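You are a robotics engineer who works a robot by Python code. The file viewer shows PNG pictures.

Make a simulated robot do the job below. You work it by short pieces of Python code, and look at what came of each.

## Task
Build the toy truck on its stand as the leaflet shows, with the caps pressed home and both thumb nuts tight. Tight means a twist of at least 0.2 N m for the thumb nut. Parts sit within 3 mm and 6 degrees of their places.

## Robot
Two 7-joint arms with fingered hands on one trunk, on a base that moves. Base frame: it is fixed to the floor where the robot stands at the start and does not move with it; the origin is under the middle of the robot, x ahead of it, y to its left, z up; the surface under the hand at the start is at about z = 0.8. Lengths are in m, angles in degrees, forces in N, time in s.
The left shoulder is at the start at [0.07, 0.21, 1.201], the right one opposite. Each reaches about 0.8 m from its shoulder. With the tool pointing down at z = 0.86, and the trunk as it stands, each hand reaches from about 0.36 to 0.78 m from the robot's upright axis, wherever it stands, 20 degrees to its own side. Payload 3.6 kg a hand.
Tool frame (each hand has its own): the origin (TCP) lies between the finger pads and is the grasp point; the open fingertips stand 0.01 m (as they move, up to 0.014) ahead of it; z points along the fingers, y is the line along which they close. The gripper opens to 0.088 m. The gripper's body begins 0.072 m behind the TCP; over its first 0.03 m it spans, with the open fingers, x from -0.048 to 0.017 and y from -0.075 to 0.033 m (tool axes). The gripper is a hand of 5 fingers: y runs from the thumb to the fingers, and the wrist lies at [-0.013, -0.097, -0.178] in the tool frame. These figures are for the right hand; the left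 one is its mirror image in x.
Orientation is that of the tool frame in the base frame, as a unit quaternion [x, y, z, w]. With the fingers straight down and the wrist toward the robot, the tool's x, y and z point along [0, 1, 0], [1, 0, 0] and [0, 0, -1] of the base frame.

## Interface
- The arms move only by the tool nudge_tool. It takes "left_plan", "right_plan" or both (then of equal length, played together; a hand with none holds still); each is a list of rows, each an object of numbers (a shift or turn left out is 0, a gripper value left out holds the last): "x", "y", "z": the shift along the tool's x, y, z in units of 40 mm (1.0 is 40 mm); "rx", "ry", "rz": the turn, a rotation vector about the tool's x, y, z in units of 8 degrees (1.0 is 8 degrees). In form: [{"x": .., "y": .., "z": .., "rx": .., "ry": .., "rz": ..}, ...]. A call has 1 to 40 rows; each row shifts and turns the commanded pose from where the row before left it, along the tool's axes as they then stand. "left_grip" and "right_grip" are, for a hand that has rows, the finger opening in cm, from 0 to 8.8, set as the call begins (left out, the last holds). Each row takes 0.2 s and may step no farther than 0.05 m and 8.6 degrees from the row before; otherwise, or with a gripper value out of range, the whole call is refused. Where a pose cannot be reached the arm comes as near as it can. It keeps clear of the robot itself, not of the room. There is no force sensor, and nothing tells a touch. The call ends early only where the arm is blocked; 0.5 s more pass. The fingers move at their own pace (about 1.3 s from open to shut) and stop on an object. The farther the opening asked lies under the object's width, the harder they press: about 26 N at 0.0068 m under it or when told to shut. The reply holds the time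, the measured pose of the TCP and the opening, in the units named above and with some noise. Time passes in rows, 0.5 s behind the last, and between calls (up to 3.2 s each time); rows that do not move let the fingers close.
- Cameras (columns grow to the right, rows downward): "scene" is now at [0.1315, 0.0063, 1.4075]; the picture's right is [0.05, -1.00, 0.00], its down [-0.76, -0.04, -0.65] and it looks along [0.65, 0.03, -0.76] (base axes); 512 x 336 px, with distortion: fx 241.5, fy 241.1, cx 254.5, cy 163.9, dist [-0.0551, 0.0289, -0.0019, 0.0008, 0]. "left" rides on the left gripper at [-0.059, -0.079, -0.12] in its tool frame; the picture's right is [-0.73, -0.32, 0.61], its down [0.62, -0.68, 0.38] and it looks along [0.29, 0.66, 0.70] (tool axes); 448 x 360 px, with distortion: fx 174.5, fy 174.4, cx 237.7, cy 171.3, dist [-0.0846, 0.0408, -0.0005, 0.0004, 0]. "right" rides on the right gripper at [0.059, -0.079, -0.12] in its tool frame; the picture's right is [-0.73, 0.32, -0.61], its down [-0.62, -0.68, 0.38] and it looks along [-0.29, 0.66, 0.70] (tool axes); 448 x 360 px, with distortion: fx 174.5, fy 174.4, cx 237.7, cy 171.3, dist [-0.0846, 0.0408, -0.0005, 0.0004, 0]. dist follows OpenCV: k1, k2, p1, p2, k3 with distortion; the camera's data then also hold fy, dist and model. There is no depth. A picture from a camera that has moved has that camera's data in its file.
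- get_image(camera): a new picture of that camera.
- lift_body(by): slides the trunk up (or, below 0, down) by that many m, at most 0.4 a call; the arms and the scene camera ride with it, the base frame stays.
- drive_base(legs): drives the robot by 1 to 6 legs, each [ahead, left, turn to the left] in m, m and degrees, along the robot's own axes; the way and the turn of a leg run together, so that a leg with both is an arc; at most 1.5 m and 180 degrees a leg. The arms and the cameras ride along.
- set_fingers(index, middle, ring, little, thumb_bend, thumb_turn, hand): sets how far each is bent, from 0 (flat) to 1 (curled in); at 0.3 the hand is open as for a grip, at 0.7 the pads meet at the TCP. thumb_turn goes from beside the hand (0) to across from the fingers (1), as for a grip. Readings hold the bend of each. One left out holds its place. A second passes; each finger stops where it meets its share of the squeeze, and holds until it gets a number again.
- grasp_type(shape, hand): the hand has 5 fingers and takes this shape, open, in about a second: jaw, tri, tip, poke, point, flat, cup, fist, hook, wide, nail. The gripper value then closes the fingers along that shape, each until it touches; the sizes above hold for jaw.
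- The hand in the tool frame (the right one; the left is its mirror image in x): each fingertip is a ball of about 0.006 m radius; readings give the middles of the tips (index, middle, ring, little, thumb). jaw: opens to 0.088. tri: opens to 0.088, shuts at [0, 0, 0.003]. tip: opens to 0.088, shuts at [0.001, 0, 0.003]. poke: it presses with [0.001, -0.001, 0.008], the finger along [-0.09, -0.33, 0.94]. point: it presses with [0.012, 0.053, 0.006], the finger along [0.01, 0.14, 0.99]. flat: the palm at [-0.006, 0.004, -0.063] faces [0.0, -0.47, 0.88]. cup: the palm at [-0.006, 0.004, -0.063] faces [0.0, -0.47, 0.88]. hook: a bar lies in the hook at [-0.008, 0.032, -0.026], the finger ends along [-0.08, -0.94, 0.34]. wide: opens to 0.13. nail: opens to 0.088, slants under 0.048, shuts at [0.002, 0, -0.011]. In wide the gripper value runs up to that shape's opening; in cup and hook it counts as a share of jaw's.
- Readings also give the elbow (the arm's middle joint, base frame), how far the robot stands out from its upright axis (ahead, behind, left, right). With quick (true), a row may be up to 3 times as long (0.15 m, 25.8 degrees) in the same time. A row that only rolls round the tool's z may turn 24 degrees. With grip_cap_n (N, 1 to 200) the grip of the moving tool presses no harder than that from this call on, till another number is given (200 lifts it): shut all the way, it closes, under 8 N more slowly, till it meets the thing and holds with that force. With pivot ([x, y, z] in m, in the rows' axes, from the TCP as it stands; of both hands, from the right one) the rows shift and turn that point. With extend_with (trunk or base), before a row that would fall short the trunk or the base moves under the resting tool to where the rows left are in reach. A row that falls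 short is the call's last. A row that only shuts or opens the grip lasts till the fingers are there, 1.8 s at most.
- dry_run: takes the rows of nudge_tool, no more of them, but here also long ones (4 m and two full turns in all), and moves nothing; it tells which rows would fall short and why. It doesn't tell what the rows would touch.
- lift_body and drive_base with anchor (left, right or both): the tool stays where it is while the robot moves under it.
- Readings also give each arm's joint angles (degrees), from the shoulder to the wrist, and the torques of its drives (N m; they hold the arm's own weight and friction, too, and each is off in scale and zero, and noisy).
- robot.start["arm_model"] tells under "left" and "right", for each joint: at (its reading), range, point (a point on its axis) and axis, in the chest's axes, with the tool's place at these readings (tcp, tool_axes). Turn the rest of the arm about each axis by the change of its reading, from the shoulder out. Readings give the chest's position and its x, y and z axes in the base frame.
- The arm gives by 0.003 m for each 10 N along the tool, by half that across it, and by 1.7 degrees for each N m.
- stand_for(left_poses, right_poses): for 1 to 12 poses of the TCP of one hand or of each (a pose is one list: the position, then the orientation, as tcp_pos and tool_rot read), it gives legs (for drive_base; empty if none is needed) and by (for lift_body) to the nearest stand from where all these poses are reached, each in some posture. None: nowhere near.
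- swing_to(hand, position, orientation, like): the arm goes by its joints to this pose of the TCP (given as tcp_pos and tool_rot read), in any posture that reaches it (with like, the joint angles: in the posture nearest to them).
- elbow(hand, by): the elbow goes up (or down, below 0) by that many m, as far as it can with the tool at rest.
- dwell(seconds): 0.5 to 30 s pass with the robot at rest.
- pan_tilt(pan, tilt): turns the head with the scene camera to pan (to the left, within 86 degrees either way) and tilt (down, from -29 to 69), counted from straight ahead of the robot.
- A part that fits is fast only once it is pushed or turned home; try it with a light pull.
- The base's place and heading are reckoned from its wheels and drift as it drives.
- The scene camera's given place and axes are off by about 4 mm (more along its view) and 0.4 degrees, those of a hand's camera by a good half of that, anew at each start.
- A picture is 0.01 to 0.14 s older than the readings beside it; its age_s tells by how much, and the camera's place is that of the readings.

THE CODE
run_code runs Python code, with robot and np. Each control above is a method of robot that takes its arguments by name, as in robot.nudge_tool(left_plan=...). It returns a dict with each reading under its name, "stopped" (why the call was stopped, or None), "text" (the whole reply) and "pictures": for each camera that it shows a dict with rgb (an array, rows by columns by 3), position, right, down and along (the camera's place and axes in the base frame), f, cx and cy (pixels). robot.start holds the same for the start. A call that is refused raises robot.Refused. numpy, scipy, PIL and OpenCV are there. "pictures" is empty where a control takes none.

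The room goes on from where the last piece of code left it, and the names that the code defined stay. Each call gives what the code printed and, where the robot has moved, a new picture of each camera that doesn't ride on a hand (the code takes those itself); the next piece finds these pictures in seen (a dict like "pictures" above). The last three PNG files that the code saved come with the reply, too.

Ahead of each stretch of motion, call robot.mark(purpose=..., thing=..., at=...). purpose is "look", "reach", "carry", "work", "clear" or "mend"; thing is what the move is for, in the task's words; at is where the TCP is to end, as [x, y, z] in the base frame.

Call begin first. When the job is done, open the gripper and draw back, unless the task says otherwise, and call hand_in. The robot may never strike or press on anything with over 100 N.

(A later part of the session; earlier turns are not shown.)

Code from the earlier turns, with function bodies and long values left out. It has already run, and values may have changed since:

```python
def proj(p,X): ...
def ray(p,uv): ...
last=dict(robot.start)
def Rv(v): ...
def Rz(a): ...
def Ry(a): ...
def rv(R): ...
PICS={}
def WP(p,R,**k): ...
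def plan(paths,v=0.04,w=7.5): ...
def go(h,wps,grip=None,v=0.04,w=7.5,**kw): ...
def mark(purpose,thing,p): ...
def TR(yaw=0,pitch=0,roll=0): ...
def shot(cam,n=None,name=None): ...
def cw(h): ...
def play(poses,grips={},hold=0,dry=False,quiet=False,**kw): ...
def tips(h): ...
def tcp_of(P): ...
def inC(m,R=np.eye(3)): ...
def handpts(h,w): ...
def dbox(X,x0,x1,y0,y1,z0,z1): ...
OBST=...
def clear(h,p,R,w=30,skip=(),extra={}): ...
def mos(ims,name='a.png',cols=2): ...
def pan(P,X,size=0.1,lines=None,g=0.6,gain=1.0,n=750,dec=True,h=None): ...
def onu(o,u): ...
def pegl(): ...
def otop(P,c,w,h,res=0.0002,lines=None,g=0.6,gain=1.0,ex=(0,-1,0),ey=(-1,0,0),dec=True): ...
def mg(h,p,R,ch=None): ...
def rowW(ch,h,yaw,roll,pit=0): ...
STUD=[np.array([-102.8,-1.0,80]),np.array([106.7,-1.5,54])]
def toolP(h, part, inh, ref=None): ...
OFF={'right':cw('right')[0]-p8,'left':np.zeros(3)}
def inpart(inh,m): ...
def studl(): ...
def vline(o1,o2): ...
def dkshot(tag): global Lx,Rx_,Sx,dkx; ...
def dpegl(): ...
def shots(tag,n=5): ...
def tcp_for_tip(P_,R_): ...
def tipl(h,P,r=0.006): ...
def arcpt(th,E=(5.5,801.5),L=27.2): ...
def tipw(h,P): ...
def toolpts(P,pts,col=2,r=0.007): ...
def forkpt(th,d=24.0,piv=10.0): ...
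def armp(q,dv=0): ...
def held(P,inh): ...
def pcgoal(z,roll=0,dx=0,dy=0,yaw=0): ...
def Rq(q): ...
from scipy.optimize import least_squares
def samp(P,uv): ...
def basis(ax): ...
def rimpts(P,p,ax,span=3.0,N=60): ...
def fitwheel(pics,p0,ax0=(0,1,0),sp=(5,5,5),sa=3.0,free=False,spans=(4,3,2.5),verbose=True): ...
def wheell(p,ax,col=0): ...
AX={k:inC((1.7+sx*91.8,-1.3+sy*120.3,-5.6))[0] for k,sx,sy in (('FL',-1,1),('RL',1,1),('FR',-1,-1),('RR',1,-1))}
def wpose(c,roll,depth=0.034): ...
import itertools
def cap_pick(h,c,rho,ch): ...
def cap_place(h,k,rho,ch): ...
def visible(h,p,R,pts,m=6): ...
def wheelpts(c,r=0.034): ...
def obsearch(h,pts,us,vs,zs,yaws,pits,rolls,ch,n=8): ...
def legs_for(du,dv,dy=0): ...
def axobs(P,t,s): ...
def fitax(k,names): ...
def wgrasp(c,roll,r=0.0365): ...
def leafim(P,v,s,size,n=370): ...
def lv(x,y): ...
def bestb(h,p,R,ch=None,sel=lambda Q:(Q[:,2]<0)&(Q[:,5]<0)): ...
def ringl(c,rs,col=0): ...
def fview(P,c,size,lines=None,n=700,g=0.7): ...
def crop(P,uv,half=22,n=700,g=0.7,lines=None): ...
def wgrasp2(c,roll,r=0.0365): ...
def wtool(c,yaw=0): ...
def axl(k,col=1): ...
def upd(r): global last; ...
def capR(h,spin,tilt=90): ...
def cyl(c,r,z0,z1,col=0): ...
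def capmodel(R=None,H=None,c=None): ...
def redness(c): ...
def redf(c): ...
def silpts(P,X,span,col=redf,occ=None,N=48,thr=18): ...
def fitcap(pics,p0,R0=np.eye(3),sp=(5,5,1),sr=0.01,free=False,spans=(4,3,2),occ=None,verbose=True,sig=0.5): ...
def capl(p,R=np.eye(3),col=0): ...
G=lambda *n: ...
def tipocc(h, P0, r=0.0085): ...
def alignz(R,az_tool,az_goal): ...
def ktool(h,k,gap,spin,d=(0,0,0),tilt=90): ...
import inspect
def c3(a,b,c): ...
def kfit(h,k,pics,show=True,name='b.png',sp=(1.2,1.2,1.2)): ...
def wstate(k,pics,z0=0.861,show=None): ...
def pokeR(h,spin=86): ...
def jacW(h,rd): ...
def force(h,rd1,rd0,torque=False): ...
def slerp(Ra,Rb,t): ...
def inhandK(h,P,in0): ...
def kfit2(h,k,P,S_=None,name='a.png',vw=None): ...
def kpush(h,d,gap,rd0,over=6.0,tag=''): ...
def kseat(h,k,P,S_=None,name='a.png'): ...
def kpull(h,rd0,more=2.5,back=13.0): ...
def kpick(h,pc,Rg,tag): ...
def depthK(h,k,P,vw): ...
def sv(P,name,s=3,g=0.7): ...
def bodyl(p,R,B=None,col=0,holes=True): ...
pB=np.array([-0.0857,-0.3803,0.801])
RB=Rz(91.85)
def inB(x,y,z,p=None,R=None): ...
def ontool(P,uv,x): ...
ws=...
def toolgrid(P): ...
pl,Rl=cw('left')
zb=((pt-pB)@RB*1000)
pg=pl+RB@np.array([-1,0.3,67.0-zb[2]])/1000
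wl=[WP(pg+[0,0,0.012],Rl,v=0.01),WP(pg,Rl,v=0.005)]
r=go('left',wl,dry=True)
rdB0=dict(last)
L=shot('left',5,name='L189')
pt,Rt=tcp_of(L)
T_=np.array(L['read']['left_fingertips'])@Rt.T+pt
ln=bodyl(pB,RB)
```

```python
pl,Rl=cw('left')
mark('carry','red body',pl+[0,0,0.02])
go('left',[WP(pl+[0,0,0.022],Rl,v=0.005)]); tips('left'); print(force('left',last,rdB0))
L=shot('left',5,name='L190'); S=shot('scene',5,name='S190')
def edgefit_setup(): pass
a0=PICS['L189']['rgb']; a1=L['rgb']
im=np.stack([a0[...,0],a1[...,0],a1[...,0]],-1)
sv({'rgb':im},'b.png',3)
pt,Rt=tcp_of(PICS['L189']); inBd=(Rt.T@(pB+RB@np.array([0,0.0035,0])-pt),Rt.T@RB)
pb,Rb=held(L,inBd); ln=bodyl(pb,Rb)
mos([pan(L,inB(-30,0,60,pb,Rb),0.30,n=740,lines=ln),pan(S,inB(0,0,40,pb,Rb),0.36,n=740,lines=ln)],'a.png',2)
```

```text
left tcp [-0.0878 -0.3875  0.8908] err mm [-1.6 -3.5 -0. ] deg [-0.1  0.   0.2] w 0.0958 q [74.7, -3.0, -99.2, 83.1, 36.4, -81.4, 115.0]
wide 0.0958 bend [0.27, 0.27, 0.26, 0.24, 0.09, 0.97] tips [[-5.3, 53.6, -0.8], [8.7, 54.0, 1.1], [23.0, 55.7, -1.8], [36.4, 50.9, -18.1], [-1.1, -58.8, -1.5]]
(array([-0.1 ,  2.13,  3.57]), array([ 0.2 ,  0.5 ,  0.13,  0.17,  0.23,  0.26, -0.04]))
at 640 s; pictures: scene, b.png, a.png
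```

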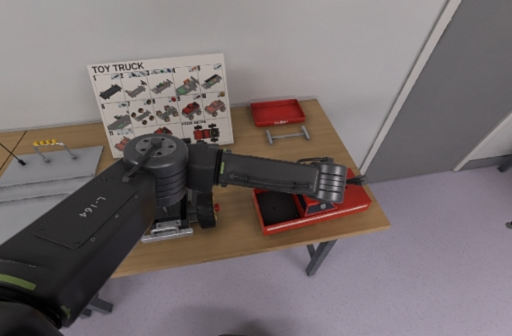

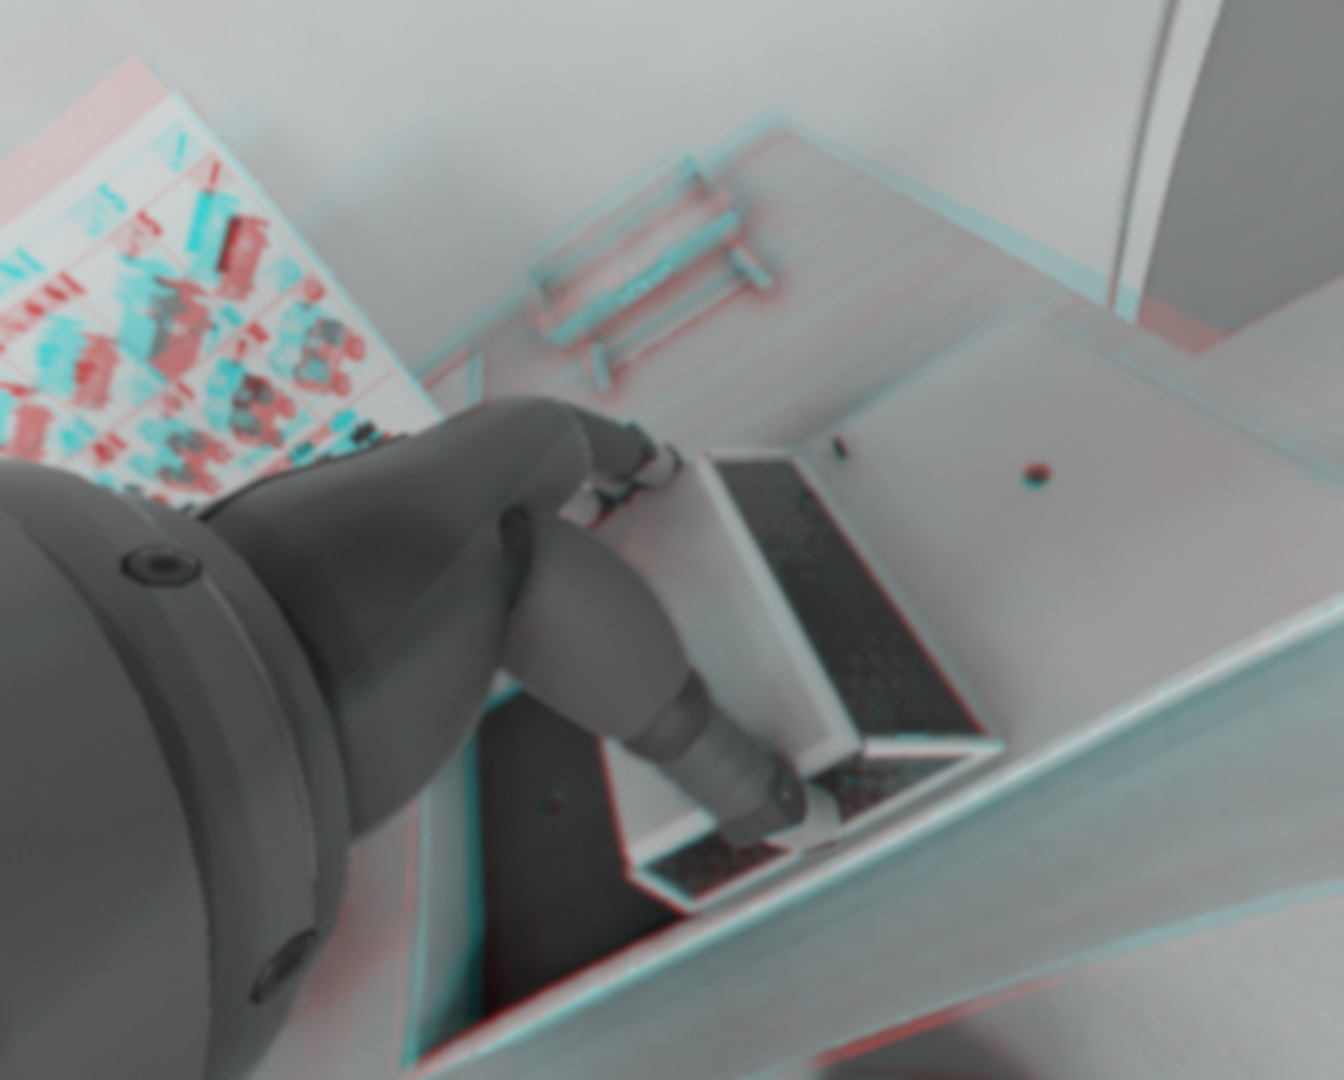

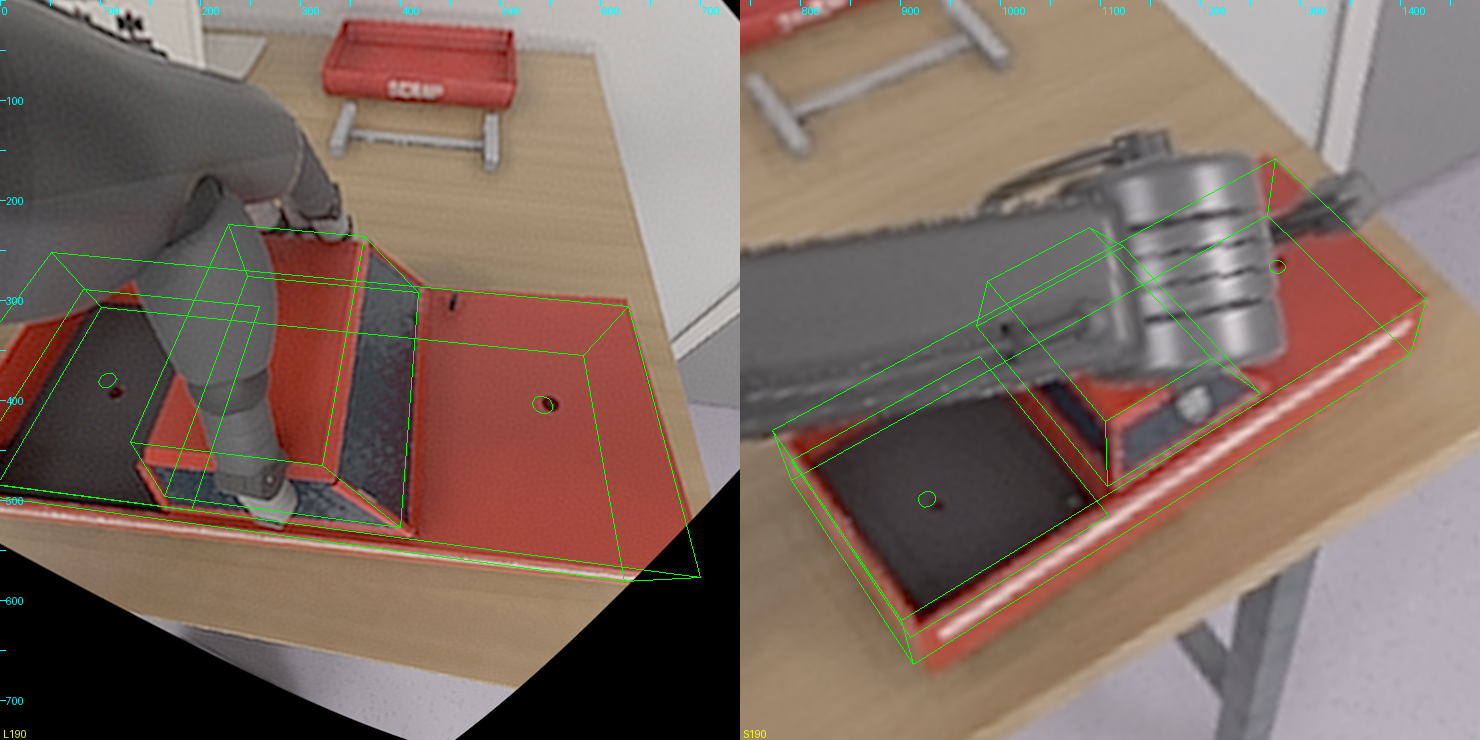

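```python
from scipy.ndimage import gaussian_filter
def blob(P,uv,rad=4.0,ch=0,sgn=-1):
    uv=np.array(uv,float); g=np.arange(-rad-2,rad+2.01,0.25); GX,GY=np.meshgrid(g,g); rr=np.hypot(GX,GY)
    for it in range(6):
        a=samp(P,uv+np.c_[GX.ravel(),GY.ravel()]); a=(a@np.array([0.3,0.59,0.11]) if ch is None else a[:,ch]).reshape(GX.shape)
        ring=(rr>rad)&(rr<rad+2); A=np.c_[np.ones(ring.sum()),GX[ring],GY[ring]]; co=np.linalg.lstsq(A,a[ring],rcond=None)[0]
        dd=sgn*(a-(co[0]+co[1]*GX+co[2]*GY)); dd[rr>rad]=0; m=dd.max(); w=np.clip(dd-0.3*m,0,None)
        uv=uv+np.array([(w*GX).sum(),(w*GY).sum()])/w.sum()
    return uv,m
BPT={'hF':(-104,0,46),'hR':(106,0,20.6),'ant':(-61.5,-48,50),'rFn':(-22,48,85.5),'rFf':(-22,-48,85.5),'cFn':(-48,56,46),'cFf':(-48,-56,46),'rRn':(36,48,85.5),'cRn':(41,56,46),'hood':(-151,-59.5,46)}
def patchmatch(Pr,poser,P,pose,X,half=7.0,n=41):
    X=np.array(X)/1000; vs=[]
    for Q,(p,R) in ((Pr,poser),(P,pose)): c=R.T@(Q['position']-p); vs.append((c-X)/np.linalg.norm(c-X))
    nn,e1,e2=basis((vs[0]+vs[1])/np.linalg.norm(vs[0]+vs[1])); g=np.linspace(-half,half,n)/1000; GX,GY=np.meshgrid(g,g)
    Xs=X+GX.reshape(-1,1)*e1+GY.reshape(-1,1)*e2; w=np.exp(-(GX**2+GY**2).ravel()/(2*(half*0.55e-3)**2))
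    ref=samp(Pr,proj(Pr,poser[0]+Xs@poser[1].T)); uv0=proj(P,pose[0]+Xs@pose[1].T)
    def nrm(a):
        a=a-(w[:,None]*a).sum(0)/w.sum(); a=a*np.sqrt(w)[:,None]; return a/np.linalg.norm(a)
    ref=nrm(ref); f=lambda d:-(nrm(samp(P,uv0+d))*ref).sum()
    d0=min(((f(np.array([a,b])),a,b) for a in range(-4,5,1) for b in range(-4,5,1)))
    from scipy.optimize import minimize
    r=minimize(f,np.array(d0[1:],float),method='Nelder-Mead',options=dict(xatol=0.03,fatol=1e-5,initial_simplex=np.array(d0[1:],float)+np.array([[0,0],[0.6,0],[0,0.6]])))
    return proj(P,(pose[0]+pose[1]@X)[None])[0]+r.x,-r.fun
def solvepose(obs,pose,sp=(5,5,5),sr=(3,3,3),verbose=True):
    p0,R0=pose
    def un(x): return p0+R0@x[:3]/1000,R0@Rv(x[3:])
    def f(x):
        p,R=un(x); return np.concatenate([(proj(P,(p+R@np.array(X)/1000)[None])[0]-uv)/s for P,X,uv,s in obs]+[x[:3]/np.array(sp),x[3:]/np.array(sr)])
    r=least_squares(f,np.zeros(6),loss='soft_l1',f_scale=1.0); sd=np.sqrt(np.diag(np.linalg.inv(r.jac.T@r.jac)))
    if verbose: print('d',r.x.round(2),'sd',sd.round(2),'res',np.linalg.norm(r.fun[:-6].reshape(-1,2),axis=1).round(1))
    return un(r.x)
def trackB(Pr,poser,P,pose,keys=None,sp=(5,5,5),sr=(3,3,3),it=2,extra=[]):
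    for i in range(it):
        obs=list(extra)
        for k in keys or BPT:
            uv,c=patchmatch(Pr,poser,P,pose if i==0 else pose_,BPT[k])
            if c>0.8: obs.append((P,BPT[k],uv,0.3))
            elif i==it-1: print('skip',k,round(c,2))
        pose_=solvepose(obs,pose,sp,sr,verbose=i==it-1)
    return pose_,obs
# refine the table pose and the holes from L187/L188/S187
for k in ('hF','hR','ant'):
    obs=[(PICS[n],blob(PICS[n],proj(PICS[n],inB(*BPT[k])[None])[0],rad=r_)[0]) for n,r_ in (('L187',3.5),('L188',5),('S187',2.2),('S0',2.2))]
    r=least_squares(lambda x:np.concatenate([proj(P,inB(*x)[None])[0]-uv for P,uv in obs]),np.array(BPT[k],float)); print(k,r.x.round(1),r.fun.round(1))
po189,_=trackB(PICS['L188'],(pB,RB),PICS['L189'],(pB+RB@np.array([0,0.0035,0]),RB))
pt,Rt=tcp_of(PICS['L189']); inBd=(Rt.T@(po189[0]-pt),Rt.T@po189[1])
po190,_=trackB(PICS['L189'],po189,PICS['L190'],held(PICS['L190'],inBd))
print(po189[0]*1000,rv(RB.T@po189[1]),po190[0]*1000,rv(RB.T@po190[1]))
```

```text
hF [-104.2   -0.7   46.2] [ 0.2 -0.1 -0.1  0.1  0.  -0.1 -0.   0.1]
hR [104.7   2.   23.5] [ 0.5 -0.7 -0.3  0.2 -0.3  0.1 -0.2  0.3]
ant [-62.6 -48.4  50.2] [ 0.2 -0.4 -0.2  0.1  0.1  0.2 -0.2  0.2]
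d [-1.11  1.68 -0.94  0.12 -0.09  0.49] sd [0.16 0.24 0.25 0.17 0.13 0.08] res [0.4 0.4 1.3 0.4 2.  0.5 2.3 1.3 3.9 0.8]
d [-2.43  0.6  -0.74  0.35  1.6   0.29] sd [0.13 0.22 0.2  0.16 0.12 0.07] res [0.1 0.9 0.5 0.3 0.3 0.8 0.8 0.7 0.3 0.4]
[ -90.8391 -381.5756  800.0616] [ 0.121  -0.0896  0.4871] [ -91.8165 -384.1029  818.9132] [0.7345 1.5578 0.8441]
at 640 s; pictures: none, as the robot has not moved
```

```python
for k in ('hF','hR'):
    obs=[(PICS[n],blob(PICS[n],proj(PICS[n],inB(*BPT[k])[None])[0],rad=r_,ch=1)[0]) for n,r_ in (('L187',3.5),('L188',5),('S187',2.2),('S0',2.2),('R79',3),('L114',3),('L119',3))[:(5 if k=='hF' else 7)]]
    r=least_squares(lambda x:np.concatenate([proj(P,inB(*x)[None])[0]-uv for P,uv in obs]),np.array(BPT[k],float),loss='soft_l1',f_scale=0.3); print(k,r.x.round(1),r.fun.round(1))
ST=[inC(q)[0] for q in STUD]; print(np.array(ST)*1000)
pts=[ST[0],ST[1],ST[0]+[0,0,0.06],ST[1]+[0,0,0.07]]
out=[]
for u,v,z,y,pt,ro in itertools.product((-0.1,-0.05,0,0.05,0.1),(-0.15,-0.18),(0.93,0.97,1.01),(45,60,75,90,105,120),(-20,0,20),(-20,0,20)):
    p=np.array([u,v,z]); R=TR(y,pt,ro); c=p+R@np.array([0.059,-0.079,-0.12])
    el=np.degrees(np.arctan2(c[2]-0.95,abs(c[1])))
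    if el<30: continue
    if visible('right',p,R,pts,m=5): out.append((np.linalg.norm(np.array(pts)-c,axis=1).max(),u,v,z,y,pt,ro,c.round(3).tolist(),round(el)))
out.sort(); print(len(out)); k=0
for o_ in out:
    p=np.array(o_[1:4]); R=TR(*o_[4:7]); m=bestb('right',p,R)
    if m[0]>=15: print(np.round(o_[:7],3),o_[7:],m,clear('right',p,R,5)); k+=1
    if k>12: break
```

```text
hF [-104.1   -0.6   46.2] [ 0.2 -0.1 -0.2  0.2 -0.  -0.1 -0.   0.1  0.3 -0. ]
hR [106.    0.3  20.4] [ 0.1 -0.3 -0.1 -0.  -0.1  0.  -0.6  0.3  0.4  0.4  0.2  0.1 -0.1  0.1]
[[-94.3694  -4.8751 949.2851]
 [115.1255  -5.3376 923.243 ]]
145
[  0.291   0.     -0.15    0.97   45.    -20.     20.   ] ([-0.031, -0.16, 1.122], 47) (19, [94, -4, -111, 49, 128, -62, -6], [-0.22, -0.38, 1.21]) (66, 'wFR', 0)
[  0.308   0.     -0.18    0.97   45.    -20.     20.   ] ([-0.031, -0.19, 1.122], 42) (21, [98, -1, -118, 53, 137, -60, -10], [-0.22, -0.39, 1.23]) (79, 'wFR', 0)
[  0.316   0.     -0.15    1.01   45.    -20.      0.   ] ([-0.065, -0.132, 1.15], 57) (19, [102, -4, -109, 63, 109, -62, 4], [-0.22, -0.38, 1.26]) (100, 'wFR', 0)
[ 0.317  0.05  -0.15   1.01  60.     0.     0.   ] ([-0.041, -0.189, 1.13], 44) (26, [88, 3, -90, 59, 102, -54, -23], [-0.22, -0.41, 1.19]) (96, 'wRR', 0)
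[ 0.318  0.    -0.15   0.97  45.     0.    20.   ] ([-0.066, -0.196, 1.103], 38) (35, [85, 12, -95, 71, 108, -46, -2], [-0.24, -0.46, 1.17]) (69, 'wFR', 9)
[ 0.319  0.05  -0.15   1.01  45.     0.    20.   ] ([-0.016, -0.196, 1.143], 45) (26, [87, 3, -91, 51, 116, -55, -13], [-0.22, -0.41, 1.19]) (96, 'wRR', 1)
[  0.319  -0.05   -0.15    0.97   45.    -20.     20.   ] ([-0.081, -0.16, 1.122], 47) (27, [99, 4, -113, 72, 124, -54, 6], [-0.23, -0.42, 1.24]) (57, 'wFR', 1)
[  0.32   0.    -0.15   1.01  45.   -20.    20.  ] ([-0.031, -0.16, 1.162], 53) (18, [102, -5, -117, 51, 139, -63, -7], [-0.22, -0.37, 1.25]) (102, 'wFR', 0)
[  0.32  -0.05  -0.15   0.97  60.   -20.    20.  ] ([-0.077, -0.168, 1.122], 46) (21, [99, -1, -116, 63, 135, -60, -16], [-0.22, -0.39, 1.24]) (56, 'wFR', 1)
[  0.321  -0.05   -0.15    0.97   75.    -20.     20.   ] ([-0.071, -0.174, 1.122], 45) (15, [102, -8, -125, 54, 148, -66, -37], [-0.22, -0.36, 1.25]) (55, 'wFR', 1)
[  0.325   0.     -0.15    1.01   60.    -20.      0.   ] ([-0.068, -0.149, 1.15], 53) (18, [102, -5, -109, 60, 115, -63, -15], [-0.22, -0.37, 1.25]) (99, 'wFR', 0)
[ 0.326  0.05  -0.15   1.01  60.    20.     0.   ] ([-0.059, -0.22, 1.096], 33) (37, [83, 14, -90, 72, 108, -33, -30], [-0.24, -0.47, 1.16]) (97, 'wRR', 9)
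[ 0.328  0.05  -0.15   1.01  45.    20.    20.   ] ([-0.045, -0.224, 1.108], 35) (37, [82, 14, -90, 67, 122, -34, -25], [-0.24, -0.47, 1.16]) (97, 'wRR', 9)
at 640 s; pictures: none, as the robot has not moved
```

```python
BPT['hF']=(-104.1,-0.5,46.2); BPT['hR']=(106.0,0.2,20.4); BPT['ant']=(-62.6,-48.4,50.2)
pt,Rt=tcp_of(PICS['L190']); inBd=(Rt.T@(po190[0]-pt),Rt.T@po190[1])
def bodygoal(dz,d=(0,0,0),pitch=0.0):
    # body pose with its holes over the studs; dz = height of the hood's top over the front stud's tip (mm)
    yaw=np.degrees(np.arctan2(*(ST[1]-ST[0])[[1,0]]))-np.degrees(np.arctan2(BPT['hR'][1]-BPT['hF'][1],210.1))
    R=Rz(yaw)@Ry(pitch); mid=(np.array(BPT['hF'])+np.array(BPT['hR']))/2000
    return (ST[0]+ST[1])/2+np.array(d)/1000+[0,0,dz/1000]-R@mid,R
OFF['left']=np.array([0,-0.002,0.0])
hov=toolP('left',bodygoal(66),inBd); print(hov, bodygoal(66)[0])
pl,Rl=cw('left'); pr,Rr=cw('right')
wl=[WP(pl+[0,0,0.02],slerp(Rl,hov[1],0.03),v=0.012),WP(np.array([-0.083,-0.378,0.97]),slerp(Rl,hov[1],0.18),v=0.02),WP(np.array([-0.06,-0.29,1.03]),slerp(Rl,hov[1],0.45),v=0.03),WP(np.array([-0.015,-0.11,1.045]),slerp(Rl,hov[1],0.82),v=0.035),WP(hov[0]+[-0.002,-0.02,0.003],slerp(Rl,hov[1],0.98),v=0.028),WP(*hov,v=0.01)]
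PL=plan({'left':wl},w=5.5)['left'] if 'w' in inspect.signature(plan).parameters else plan({'left':wl})['left']
pob=np.array([0.05,-0.16,1.01]); Rob=TR(60)
PR=plan({'right':[WP(np.array([-0.08,-0.40,1.03]),slerp(Rr,Rob,0.6),v=0.045),WP(pob+[-0.01,-0.03,0],slerp(Rr,Rob,0.95),v=0.04),WP(pob,Rob,v=0.015)]})['right']
lag=13; n=max(len(PL),lag+len(PR)); PL2=PL+[PL[-1]]*(n-len(PL)); PR2=[(pr,Rr)]*lag+PR; PR2+=[PR2[-1]]*(n-len(PR2)); print(len(PL),len(PR),n)
corn=np.array([[x,y,z] for x in (-151,-75,0,75,151) for y in (-60,60) for z in (0,46)])/1000
for i in range(0,n,2):
    p,R=PL2[i]; X_=(p+R@inBd[0])+corn@(R@inBd[1]).T
    ob=min((dbox(X_,*v).min(),k) for k,v in OBST.items() if k not in ('body','cab','hood'))
    H_=handpts('right',5); XH=H_[:,:3]@PR2[i][1].T+PR2[i][0]
    print(i,p.round(3),round(ob[0]*1000),ob[1],'to right hand',round(np.linalg.norm(X_[:,None]-XH[None],axis=2).min()*1000))
print(play({'left':PL2,'right':PR2},dry=True)['text'][:200])
```

```text
(array([ 0.0044, -0.0101,  1.041 ]), array([[ 0.9825, -0.0162, -0.1856],
       [-0.0186, -0.9998, -0.0111],
       [-0.1854,  0.0143, -0.9826]])) [ 0.0094 -0.005   0.969 ]
22 18 31
0 [-0.086 -0.384  0.901] 23 table to right hand 244
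2 [-0.085 -0.382  0.929] 51 table to right hand 225
4 [-0.082 -0.373  0.966] 85 axF to right hand 212
6 [-0.073 -0.341  0.996] 55 wFR to right hand 238
8 [-0.063 -0.302  1.021] 45 wFR to right hand 283
10 [-0.051 -0.252  1.033] 62 wFR to right hand 317
12 [-0.036 -0.196  1.038] 60 wRR to right hand 371
14 [-0.022 -0.139  1.043] 50 studR to right hand 389
16 [-0.009 -0.084  1.045] 36 studF to right hand 381
18 [ 0.    -0.038  1.044] 35 studF to right hand 372
20 [ 0.004 -0.018  1.042] 54 studF to right hand 331
22 [ 0.004 -0.01   1.041] 57 bumpF to right hand 271
24 [ 0.004 -0.01   1.041] 57 bumpF to right hand 200
26 [ 0.004 -0.01   1.041] 57 bumpF to right hand 132
28 [ 0.004 -0.01   1.041] 57 bumpF to right hand 99
30 [ 0.004 -0.01   1.041] 57 bumpF to right hand 74
31 rows: every row is in reach
every row is in reach
left fingertips at the last pose, as now bent (base frame): [[0.542, 0.078, 1.043], [0.555, 0.074, 1.039], [0.568, 0.068, 1.04], [0.585, 0.067, 1.053], [0.581, 0.183, 1.042]]
rig
at 640 s; pictures: scene
```

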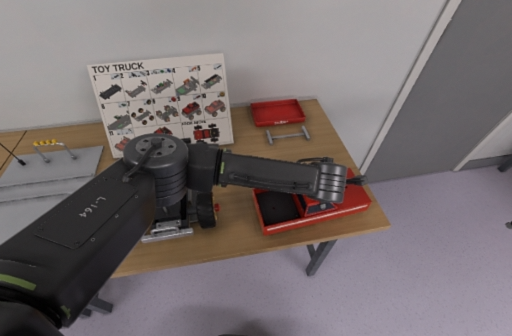

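```python
mark('carry','red body',hov[0])
play({'left':PL2[:5]})
L=shot('left',2,name='L191')
po,_=trackB(PICS['L190'],held(PICS['L190'],inBd),L,held(L,inBd),it=1)
p0_,R0_=held(L,inBd); dz_=(R0_.T@(po[0]-p0_))[2]*1000; da_=np.abs(rv(R0_.T@po[1])).max(); print(dz_,da_)
if dz_>-2.5 and da_<2.5:
    play({'left':PL2[5:],'right':PR2[5:]})
    L,S,R_=shots('192')
    po,_=trackB(PICS['L190'],held(PICS['L190'],inBd),L,held(L,inBd))
    print(po[0]*1000,rv(po[1])); tips('left')
    ln=bodyl(*po)+studl()
    mos([pan(Q,po[0]+[0,0,0.01],0.36,n=740,lines=ln) for Q in (L,S,R_)],'a.png',2); sv(R_,'b.png',3)
```

```text
left tcp [-0.0822 -0.376   0.9662] err mm [-0.3 -3.  -0.2] deg [-0.  -0.1  0.2] w 0.0949 q [90.0, 4.4, -101.8, 93.9, 49.4, -70.3, 103.7]
d [-1.55  0.92 -0.89  0.67  0.88 -0.07] sd [0.14 0.24 0.22 0.18 0.12 0.08] res [0.2 1.6 0.4 0.7 1.1 0.1 2.5 0.6 1.2 0.3]
-0.8904604850709504 0.8837761550347917
left tcp [ 0.0033 -0.0105  1.0407] err mm [-1.2 -0.4 -0.3] deg [-0.3  0.1  0.2] w 0.0963 q [87.7, 59.3, -85.7, 87.1, 124.3, -75.0, -50.0]
right tcp [ 0.0483 -0.1615  1.01  ] err mm [-1.7 -1.5  0. ] deg [ 0.  -0.   0.1] w 0.0 q [84.3, 6.1, -83.3, 61.9, 95.1, -57.6, -22.0]
skip cFn 0.75
d [-6.62 -0.22 -1.29  0.74  5.05  0.02] sd [0.19 0.29 0.28 0.21 0.2  0.1 ] res [0.4 1.7 0.7 1.8 0.5 2.5 0.6 1.1 0.9]
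[  1.271   -7.2896 967.3854] [ 0.4529  5.1319 -0.1732]
wide 0.0963 bend [0.28, 0.27, 0.27, 0.26, 0.13, 0.97] tips [[-5.3, 53.6, -0.8], [9.5, 54.0, 0.8], [22.3, 54.7, -0.8], [35.5, 51.5, -19.5], [0.3, -57.1, -2.8]]
at 648 s; pictures: scene, a.png, b.png
```

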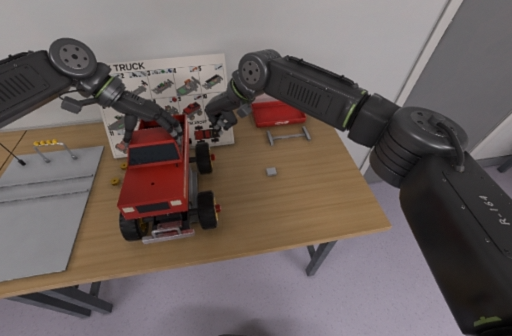

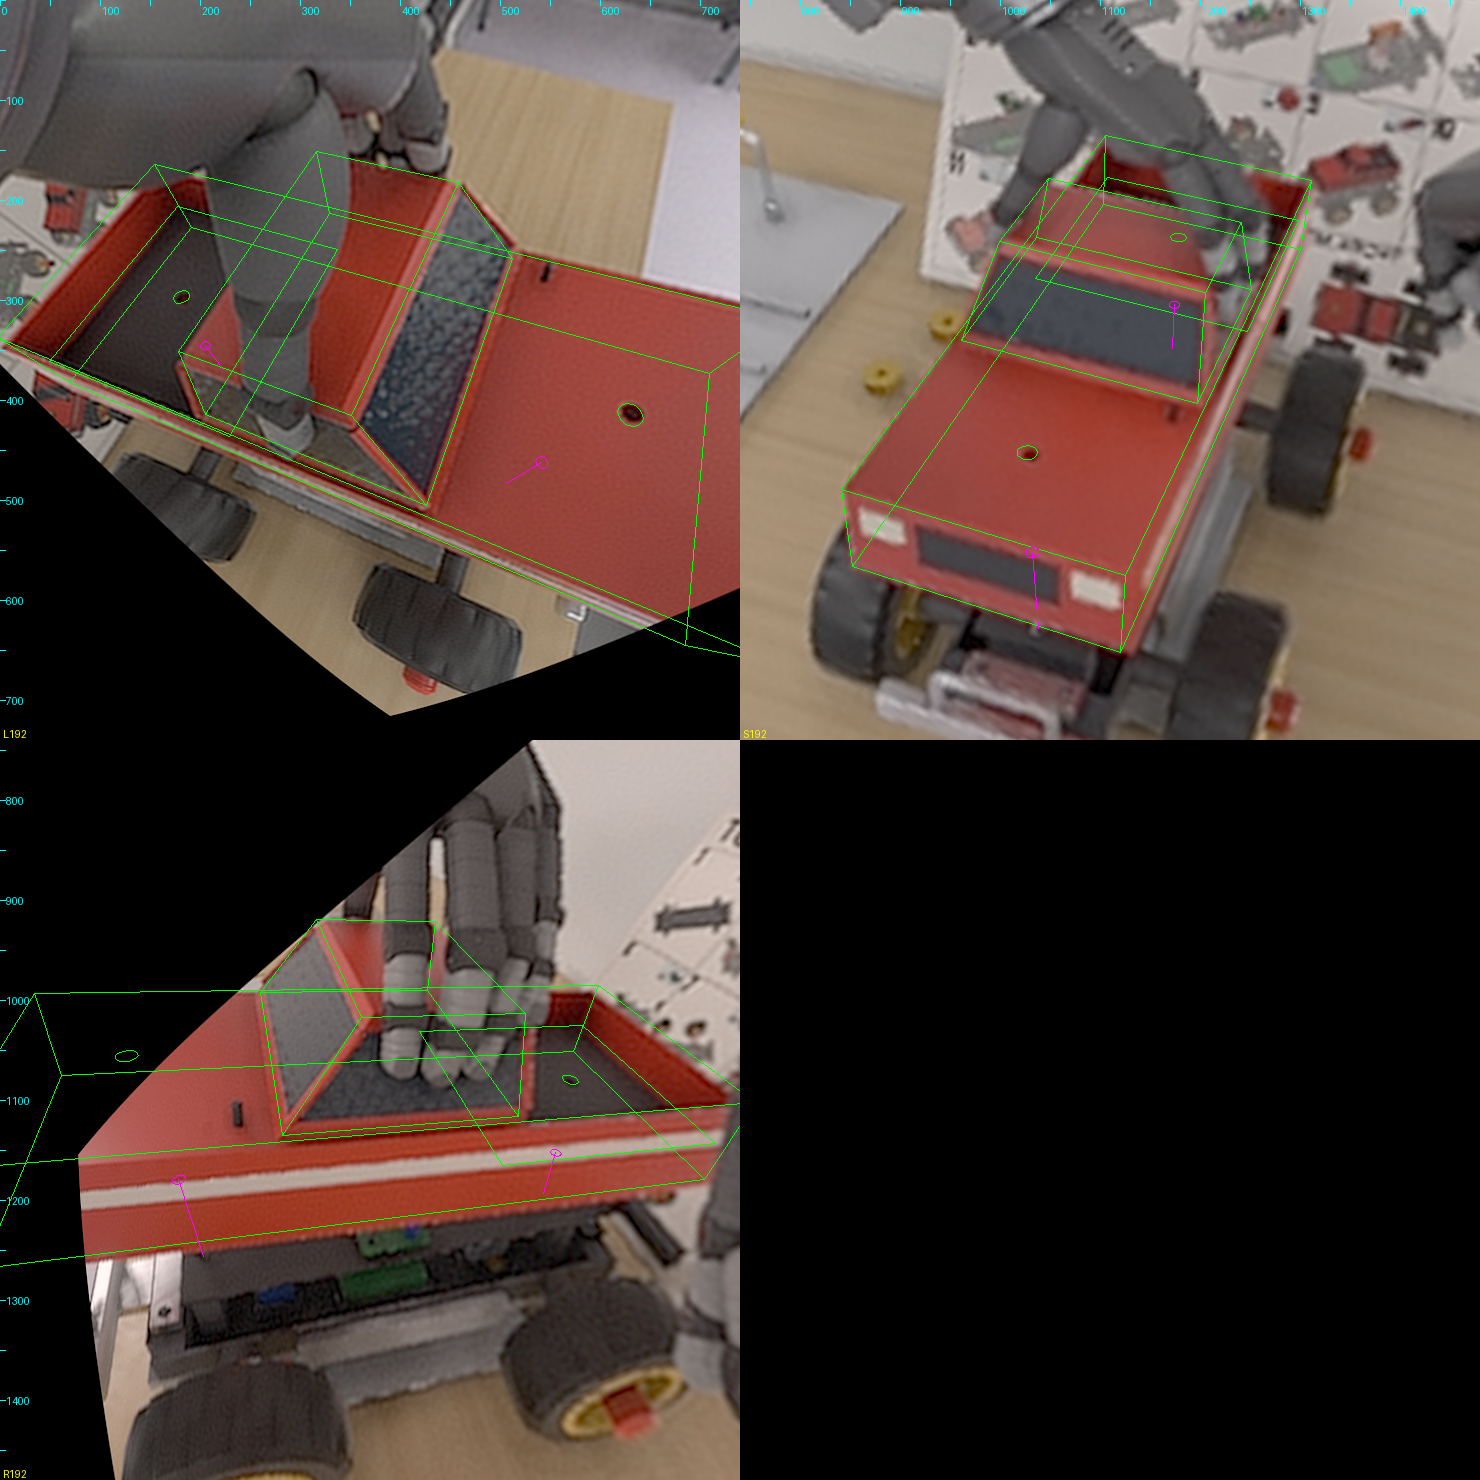

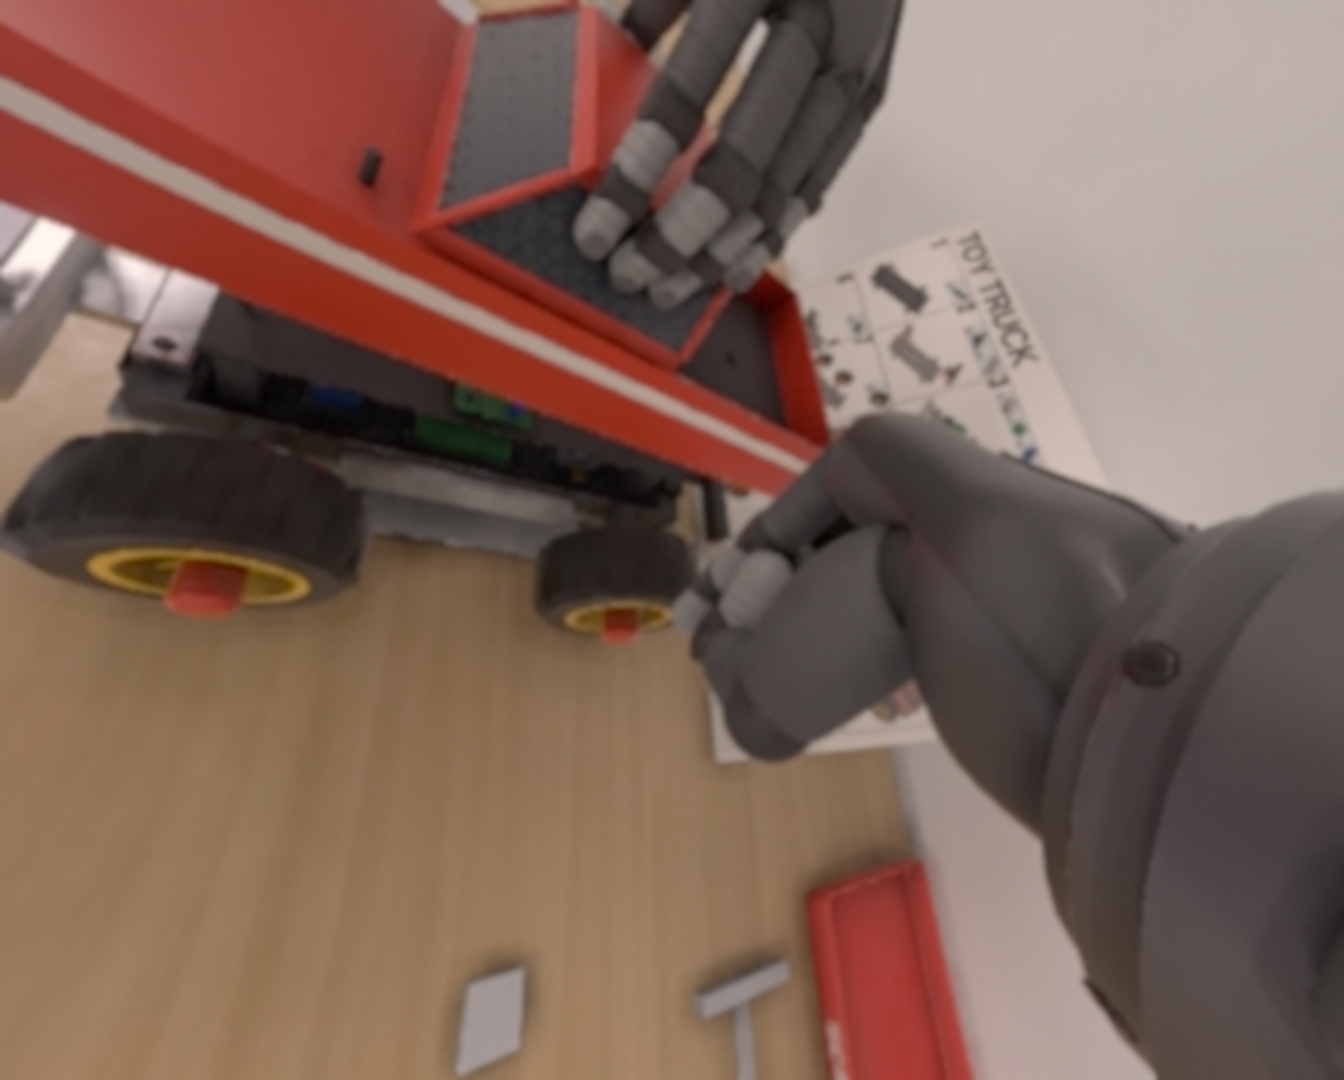

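```python
ln=studl()
ims=[]
for n in ('S186','S187','R186','S190'):
    for i in (0,1): ims.append(pan(PICS[n],ST[i]-[0,0,0.012],0.06,n=370,lines=ln,g=0.5))
for n in ('R192','S192','L186','R184'):
    for i in (0,1): ims.append(pan(PICS[n],ST[i]-[0,0,0.012+0.03*(n[1:]=='192')*(i==0)],0.06,n=370,lines=ln,g=0.5))
mos(ims,'a.png',4)
def truckpose(pics_by_k):
    out={}
    for k,pics in pics_by_k.items():
        s=np.sign(AX[k][1]); Rk=alignz(np.eye(3),np.array([0,0,1.]),np.array([0,s,0.]))
        p,R=fitcap(pics,AX[k]-[0,s*0.012,0]+[0,0,0.0003],Rk,sp=(3,3,0.5),sr=0.2,verbose=False)
        c,a=fitwheel(pics,AX[k]-[0,s*0.027,0.0005],sp=(3,3,0.5),sa=0.3,verbose=False)
        print(k,[P['name'] for P in pics],'cap',(p*1000).round(1),'wheel',(c*1000).round(1)); out[k]=(p,c)
    return out
o=truckpose({'FR':G('R192'),'RR':G('R192')}); o=truckpose({'FR':G('S192'),'RR':G('S192')}); o=truckpose({'FR':G('S187'),'RR':G('S187')}); o=truckpose({'FR':G('L187')}); o=truckpose({'RR':G('R186')});o=truckpose({'FL':G('S186'),'RL':G('S186')})
```

```text
FR ['R192'] cap [ -80.9 -114.7  861.8] wheel [-80.9 -99.7 860.6]
RR ['R192'] cap [ 102.7 -113.2  861.4] wheel [102.9 -98.4 860.5]
FR ['S192'] cap [ -81.7 -116.3  861.6] wheel [-82.6 -98.2 860.8]
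RR ['S192'] cap [ 103.1 -116.6  861.3] wheel [103.  -96.7 860.5]
FR ['S187'] cap [ -82.3 -116.1  861.6] wheel [-82.2 -97.8 860.8]
RR ['S187'] cap [ 102.2 -116.   861.2] wheel [101.9 -96.5 860.5]
FR ['L187'] cap [ -81.2 -114.1  860.9] wheel [-81.7 -99.8 861.3]
RR ['R186'] cap [ 103.1 -112.6  861.3] wheel [103.5 -98.  860.6]
FL ['S186'] cap [-82.6 105.  861.5] wheel [-81.5  87.7 860.8]
RL ['S186'] cap [102.4 105.8 861.5] wheel [102.3  87.8 860.8]
at 648 s; pictures: a.png
```

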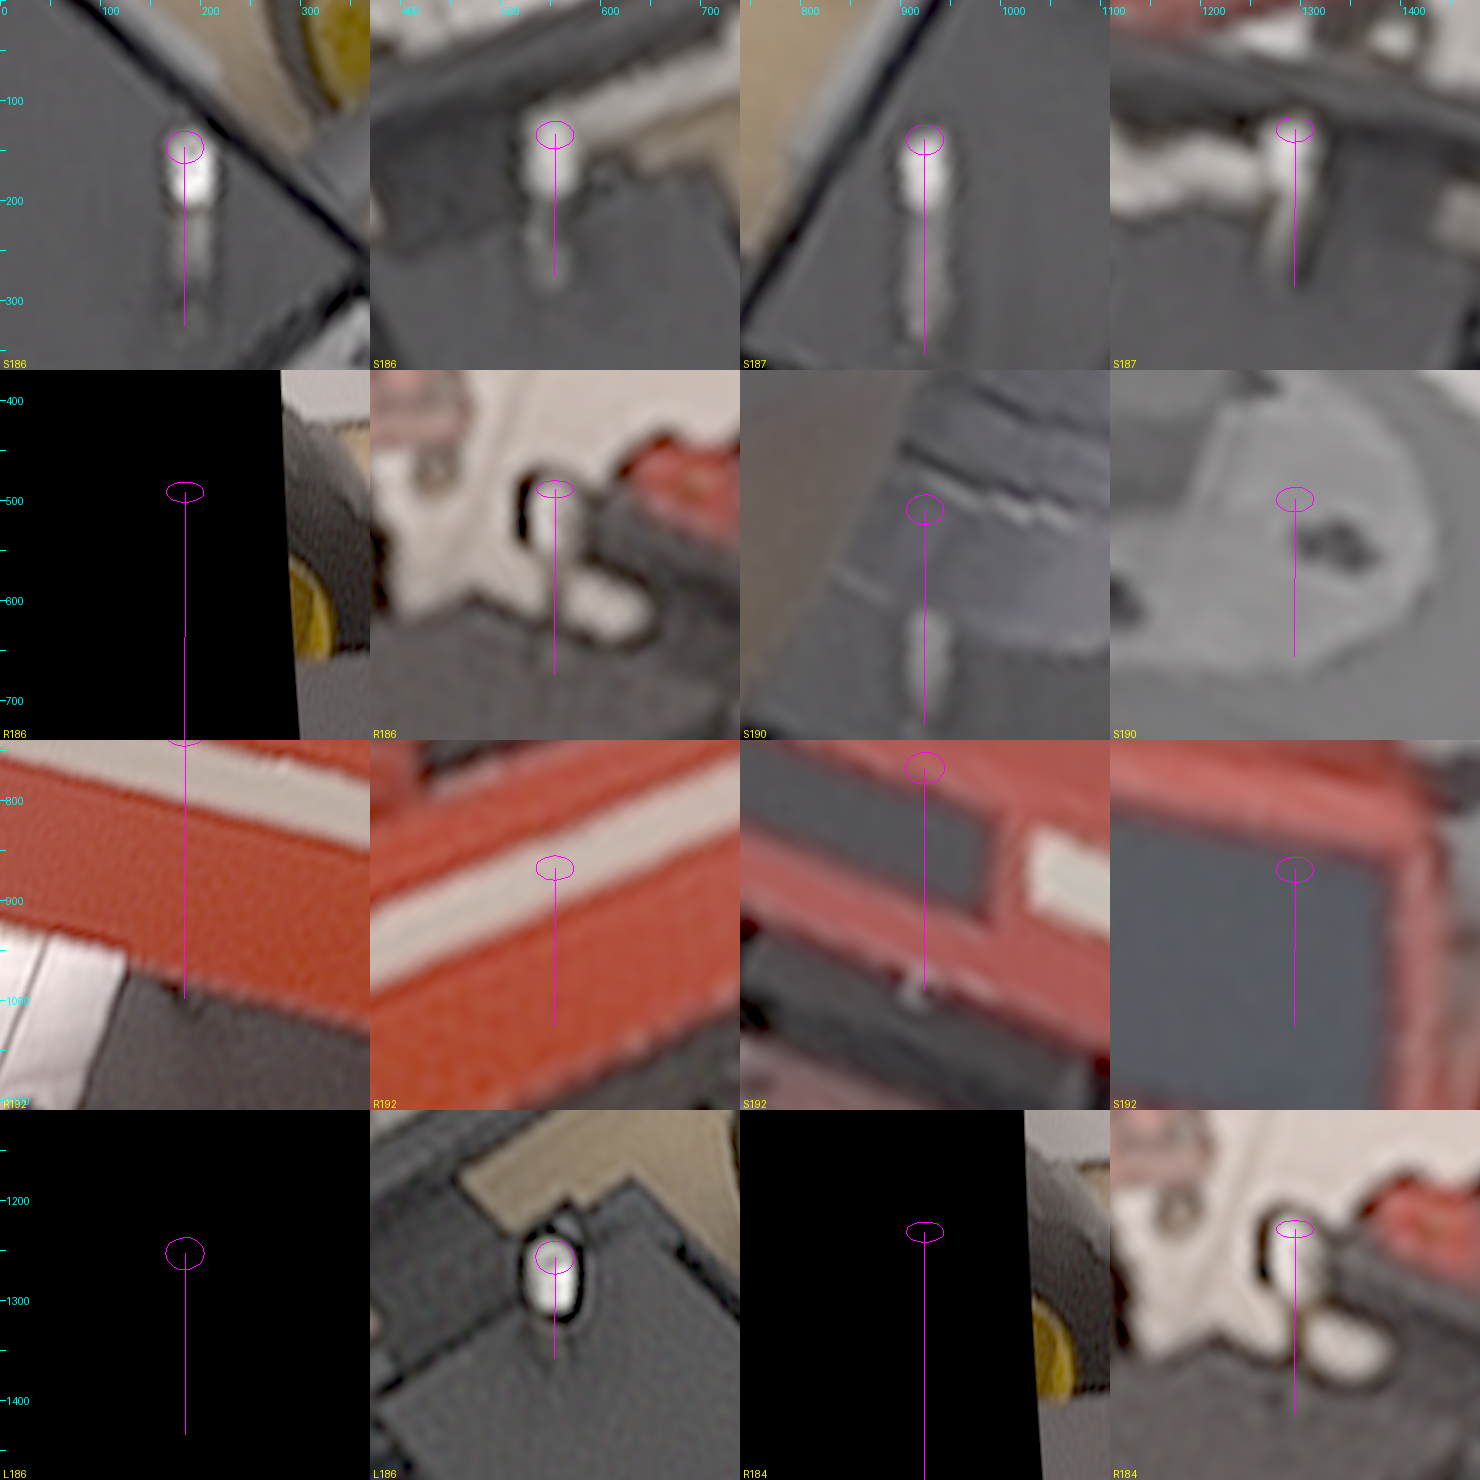

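```python
ST=[np.array([-0.0940,-0.0055,0.9493]),np.array([0.1150,-0.0045,0.9232])]
def measB(L,S,R_,inB0,ref='L190',refin=None,verbose=True):
    Pr=PICS[ref]; pr_=held(Pr,refin or inBd); po=held(L,inB0); ex=[]
    po,_=trackB(Pr,pr_,L,po,it=1,keys=['hF','rFn','rFf','cFf','rRn','ant'],sp=(8,8,8),sr=(5,8,5))
    for Q,k,r_,s_ in ((L,'hF',6,0.25),(L,'hR',4,0.25),(S,'hF',2.4,0.3),(R_,'hR',3.5,0.3),(R_,'hF',5,0.3)):
        if Q is None: continue
        X=po[0]+po[1]@np.array(BPT[k])/1000; uv=proj(Q,X[None])[0]
        if not(8<uv[0]<Q['rgb'].shape[1]-8 and 8<uv[1]<Q['rgb'].shape[0]-8): continue
        u2,m=blob(Q,uv,rad=r_,ch=1 if k=='hR' else 0)
        if verbose: print(Q['name'],k,(u2-uv).round(1),round(m))
        if np.linalg.norm(u2-uv)<3 and m>6: ex.append((Q,BPT[k],u2,s_))
    po,_=trackB(Pr,pr_,L,po,it=1,keys=['rFn','rFf','cFf','cFn','rRn','cRn','ant'],extra=ex,sp=(8,8,8),sr=(5,8,5))
    pt,Rt=tcp_of(L); inh=(Rt.T@(po[0]-pt),Rt.T@po[1])
    f0=po[0]+po[1]@np.array([-0.1041,-0.0005,0]); r0=po[0]+po[1]@np.array([0.106,0.0002,0]); az=po[1][:,2]
    def ax(b,t): return b+az*(t[2]-b[2])/az[2] if b[2]<t[2] else b
    print('t',L['t'],'rot',rv(po[1]).round(2),'front post-stud',((ax(f0,ST[0])-ST[0])*1000).round(1)[:2],round((f0-ST[0])[2]*1000,1),'rear',((ax(r0,ST[1])-ST[1])*1000).round(1)[:2],round((r0-ST[1])[2]*1000,1),'inhand pitch',rv(inBd[1].T@inh[1]).round(1))
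    OFF['left']=cw('left')[0]-pt; return po,inh
def creep(inh,dt,rate=0.62):
    pv=np.array([-0.004,0,0.075]); R=inh[1]@Ry(rate*dt); return inh[0]+inh[1]@pv-R@pv,R
def frontgoal(gap,pitch=0.0,d=(0,0)):
    yaw=np.degrees(np.arctan2(*(ST[1]-ST[0])[[1,0]]))-np.degrees(np.arctan2(0.7,210.1)); R=Rz(yaw)@Ry(pitch)
    return ST[0]+[d[0]/1000,d[1]/1000,gap/1000]-R@np.array([-0.1041,-0.0005,0]),R
po,inh=measB(L,S,R_,(tcp_of(L)[1].T@(po[0]-tcp_of(L)[0]),tcp_of(L)[1].T@po[1]))
def toolB(part,inh):
    # commanded pose, carrying over the present offsets in place and angle
    Rt=part[1]@inh[1].T; pt=part[0]-Rt@inh[0]; dR=cw('left')[1]@tcp_of(L)[1].T
    return pt+OFF['left'],dR@Rt
tg=toolB(frontgoal(5,-0.5),creep(inh,1.7)); print(tg[0],cw('left')[0],rv(tg[1]@cw('left')[1].T))
```

```text
d [ 0.21  0.28  0.29  0.07 -0.3   0.13] sd [0.29 0.5  0.34 0.29 0.25 0.17] res [0.6 0.8 0.2 2.1 0.9 0.7]
L192 hF [-0.1 -0.4] 93
L192 hR [ 1.1 -0.5] 14
S192 hF [0.5 0.1] 57
R192 hR [-0.8  0.9] 12
skip cFn 0.76
d [-0.37 -0.24 -0.58  0.04  0.5  -0.14] sd [0.17 0.25 0.24 0.2  0.15 0.1 ] res [0.6 0.8 2.1 0.8 2.5 1.1 2.3 0.8 1.8 0.7]
t 648.2 rot [ 0.56  5.34 -0.18] front post-stud [-8.6 -2. ] 27.5 rear [-8.4 -2.8] 34.1 inhand pitch [0.9 5.3 0. ]
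[ 0.006  -0.0068  1.0289] [ 0.0045 -0.0099  1.041 ] [-0.5793 -6.8916  0.2214]
at 648 s; pictures: none, as the robot has not moved
```

```python
mark('carry','red body',tg[0])
go('left',[WP(*tg,v=0.004)],w=1.5)
L,S,R_=shots('193')
po,inh2=measB(L,S,R_,creep(inh,L['t']-PICS['L192']['t'])); inh=inh2
ln=bodyl(*po)
mos([pan(Q,po[0]+[0,0,0.01],0.36,n=740,lines=ln) for Q in (L,S,R_)],'a.png',2)
o=truckpose({'FR':G('R193'),'RR':G('R193')}); o=truckpose({'FR':G('S193'),'RR':G('S193')})
```

```text
left tcp [ 0.0043 -0.0078  1.0295] err mm [-1.7 -1.   0.6] deg [-0.3 -0.2  0.1] w 0.0965 q [86.2, 63.0, -85.3, 93.4, 119.8, -68.1, -51.3]
d [ 1.23  0.9   0.7   0.09 -1.12  0.02] sd [0.26 0.44 0.31 0.26 0.23 0.15] res [0.2 0.3 0.3 2.  0.3 0.8]
L193 hF [ 0.  -0.3] 95
L193 hR [ 1.1 -0.6] 16
S193 hF [0.2 0.1] 57
R193 hR [-0.7  0.6] 10
R193 hF [-0.3 -0.5] 86
skip cFn 0.76
skip cRn 0.78
d [-0.47 -0.31 -0.54 -0.05  0.46 -0.11] sd [0.12 0.25 0.19 0.19 0.11 0.09] res [0.1 1.  0.9 0.2 0.1 0.9 0.8 2.6 1.7 0.8]
t 649.7 rot [ 0.09 -1.45  0.08] front post-stud [ 0.3 -0.2] 3.4 rear [ 1.4 -0.2] 34.8 inhand pitch [ 0.9  5.5 -0.1]
FR ['R193'] cap [ -81.  -114.6  861.7] wheel [-81.  -99.5 860.6]
RR ['R193'] cap [ 102.7 -112.8  861.4] wheel [103.1 -98.  860.5]
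FR ['S193'] cap [ -81.8 -116.5  861.6] wheel [-82.3 -97.8 860.8]
RR ['S193'] cap [ 103.  -116.4  861.3] wheel [102.7 -96.7 860.5]
at 650 s; pictures: scene, a.png
```

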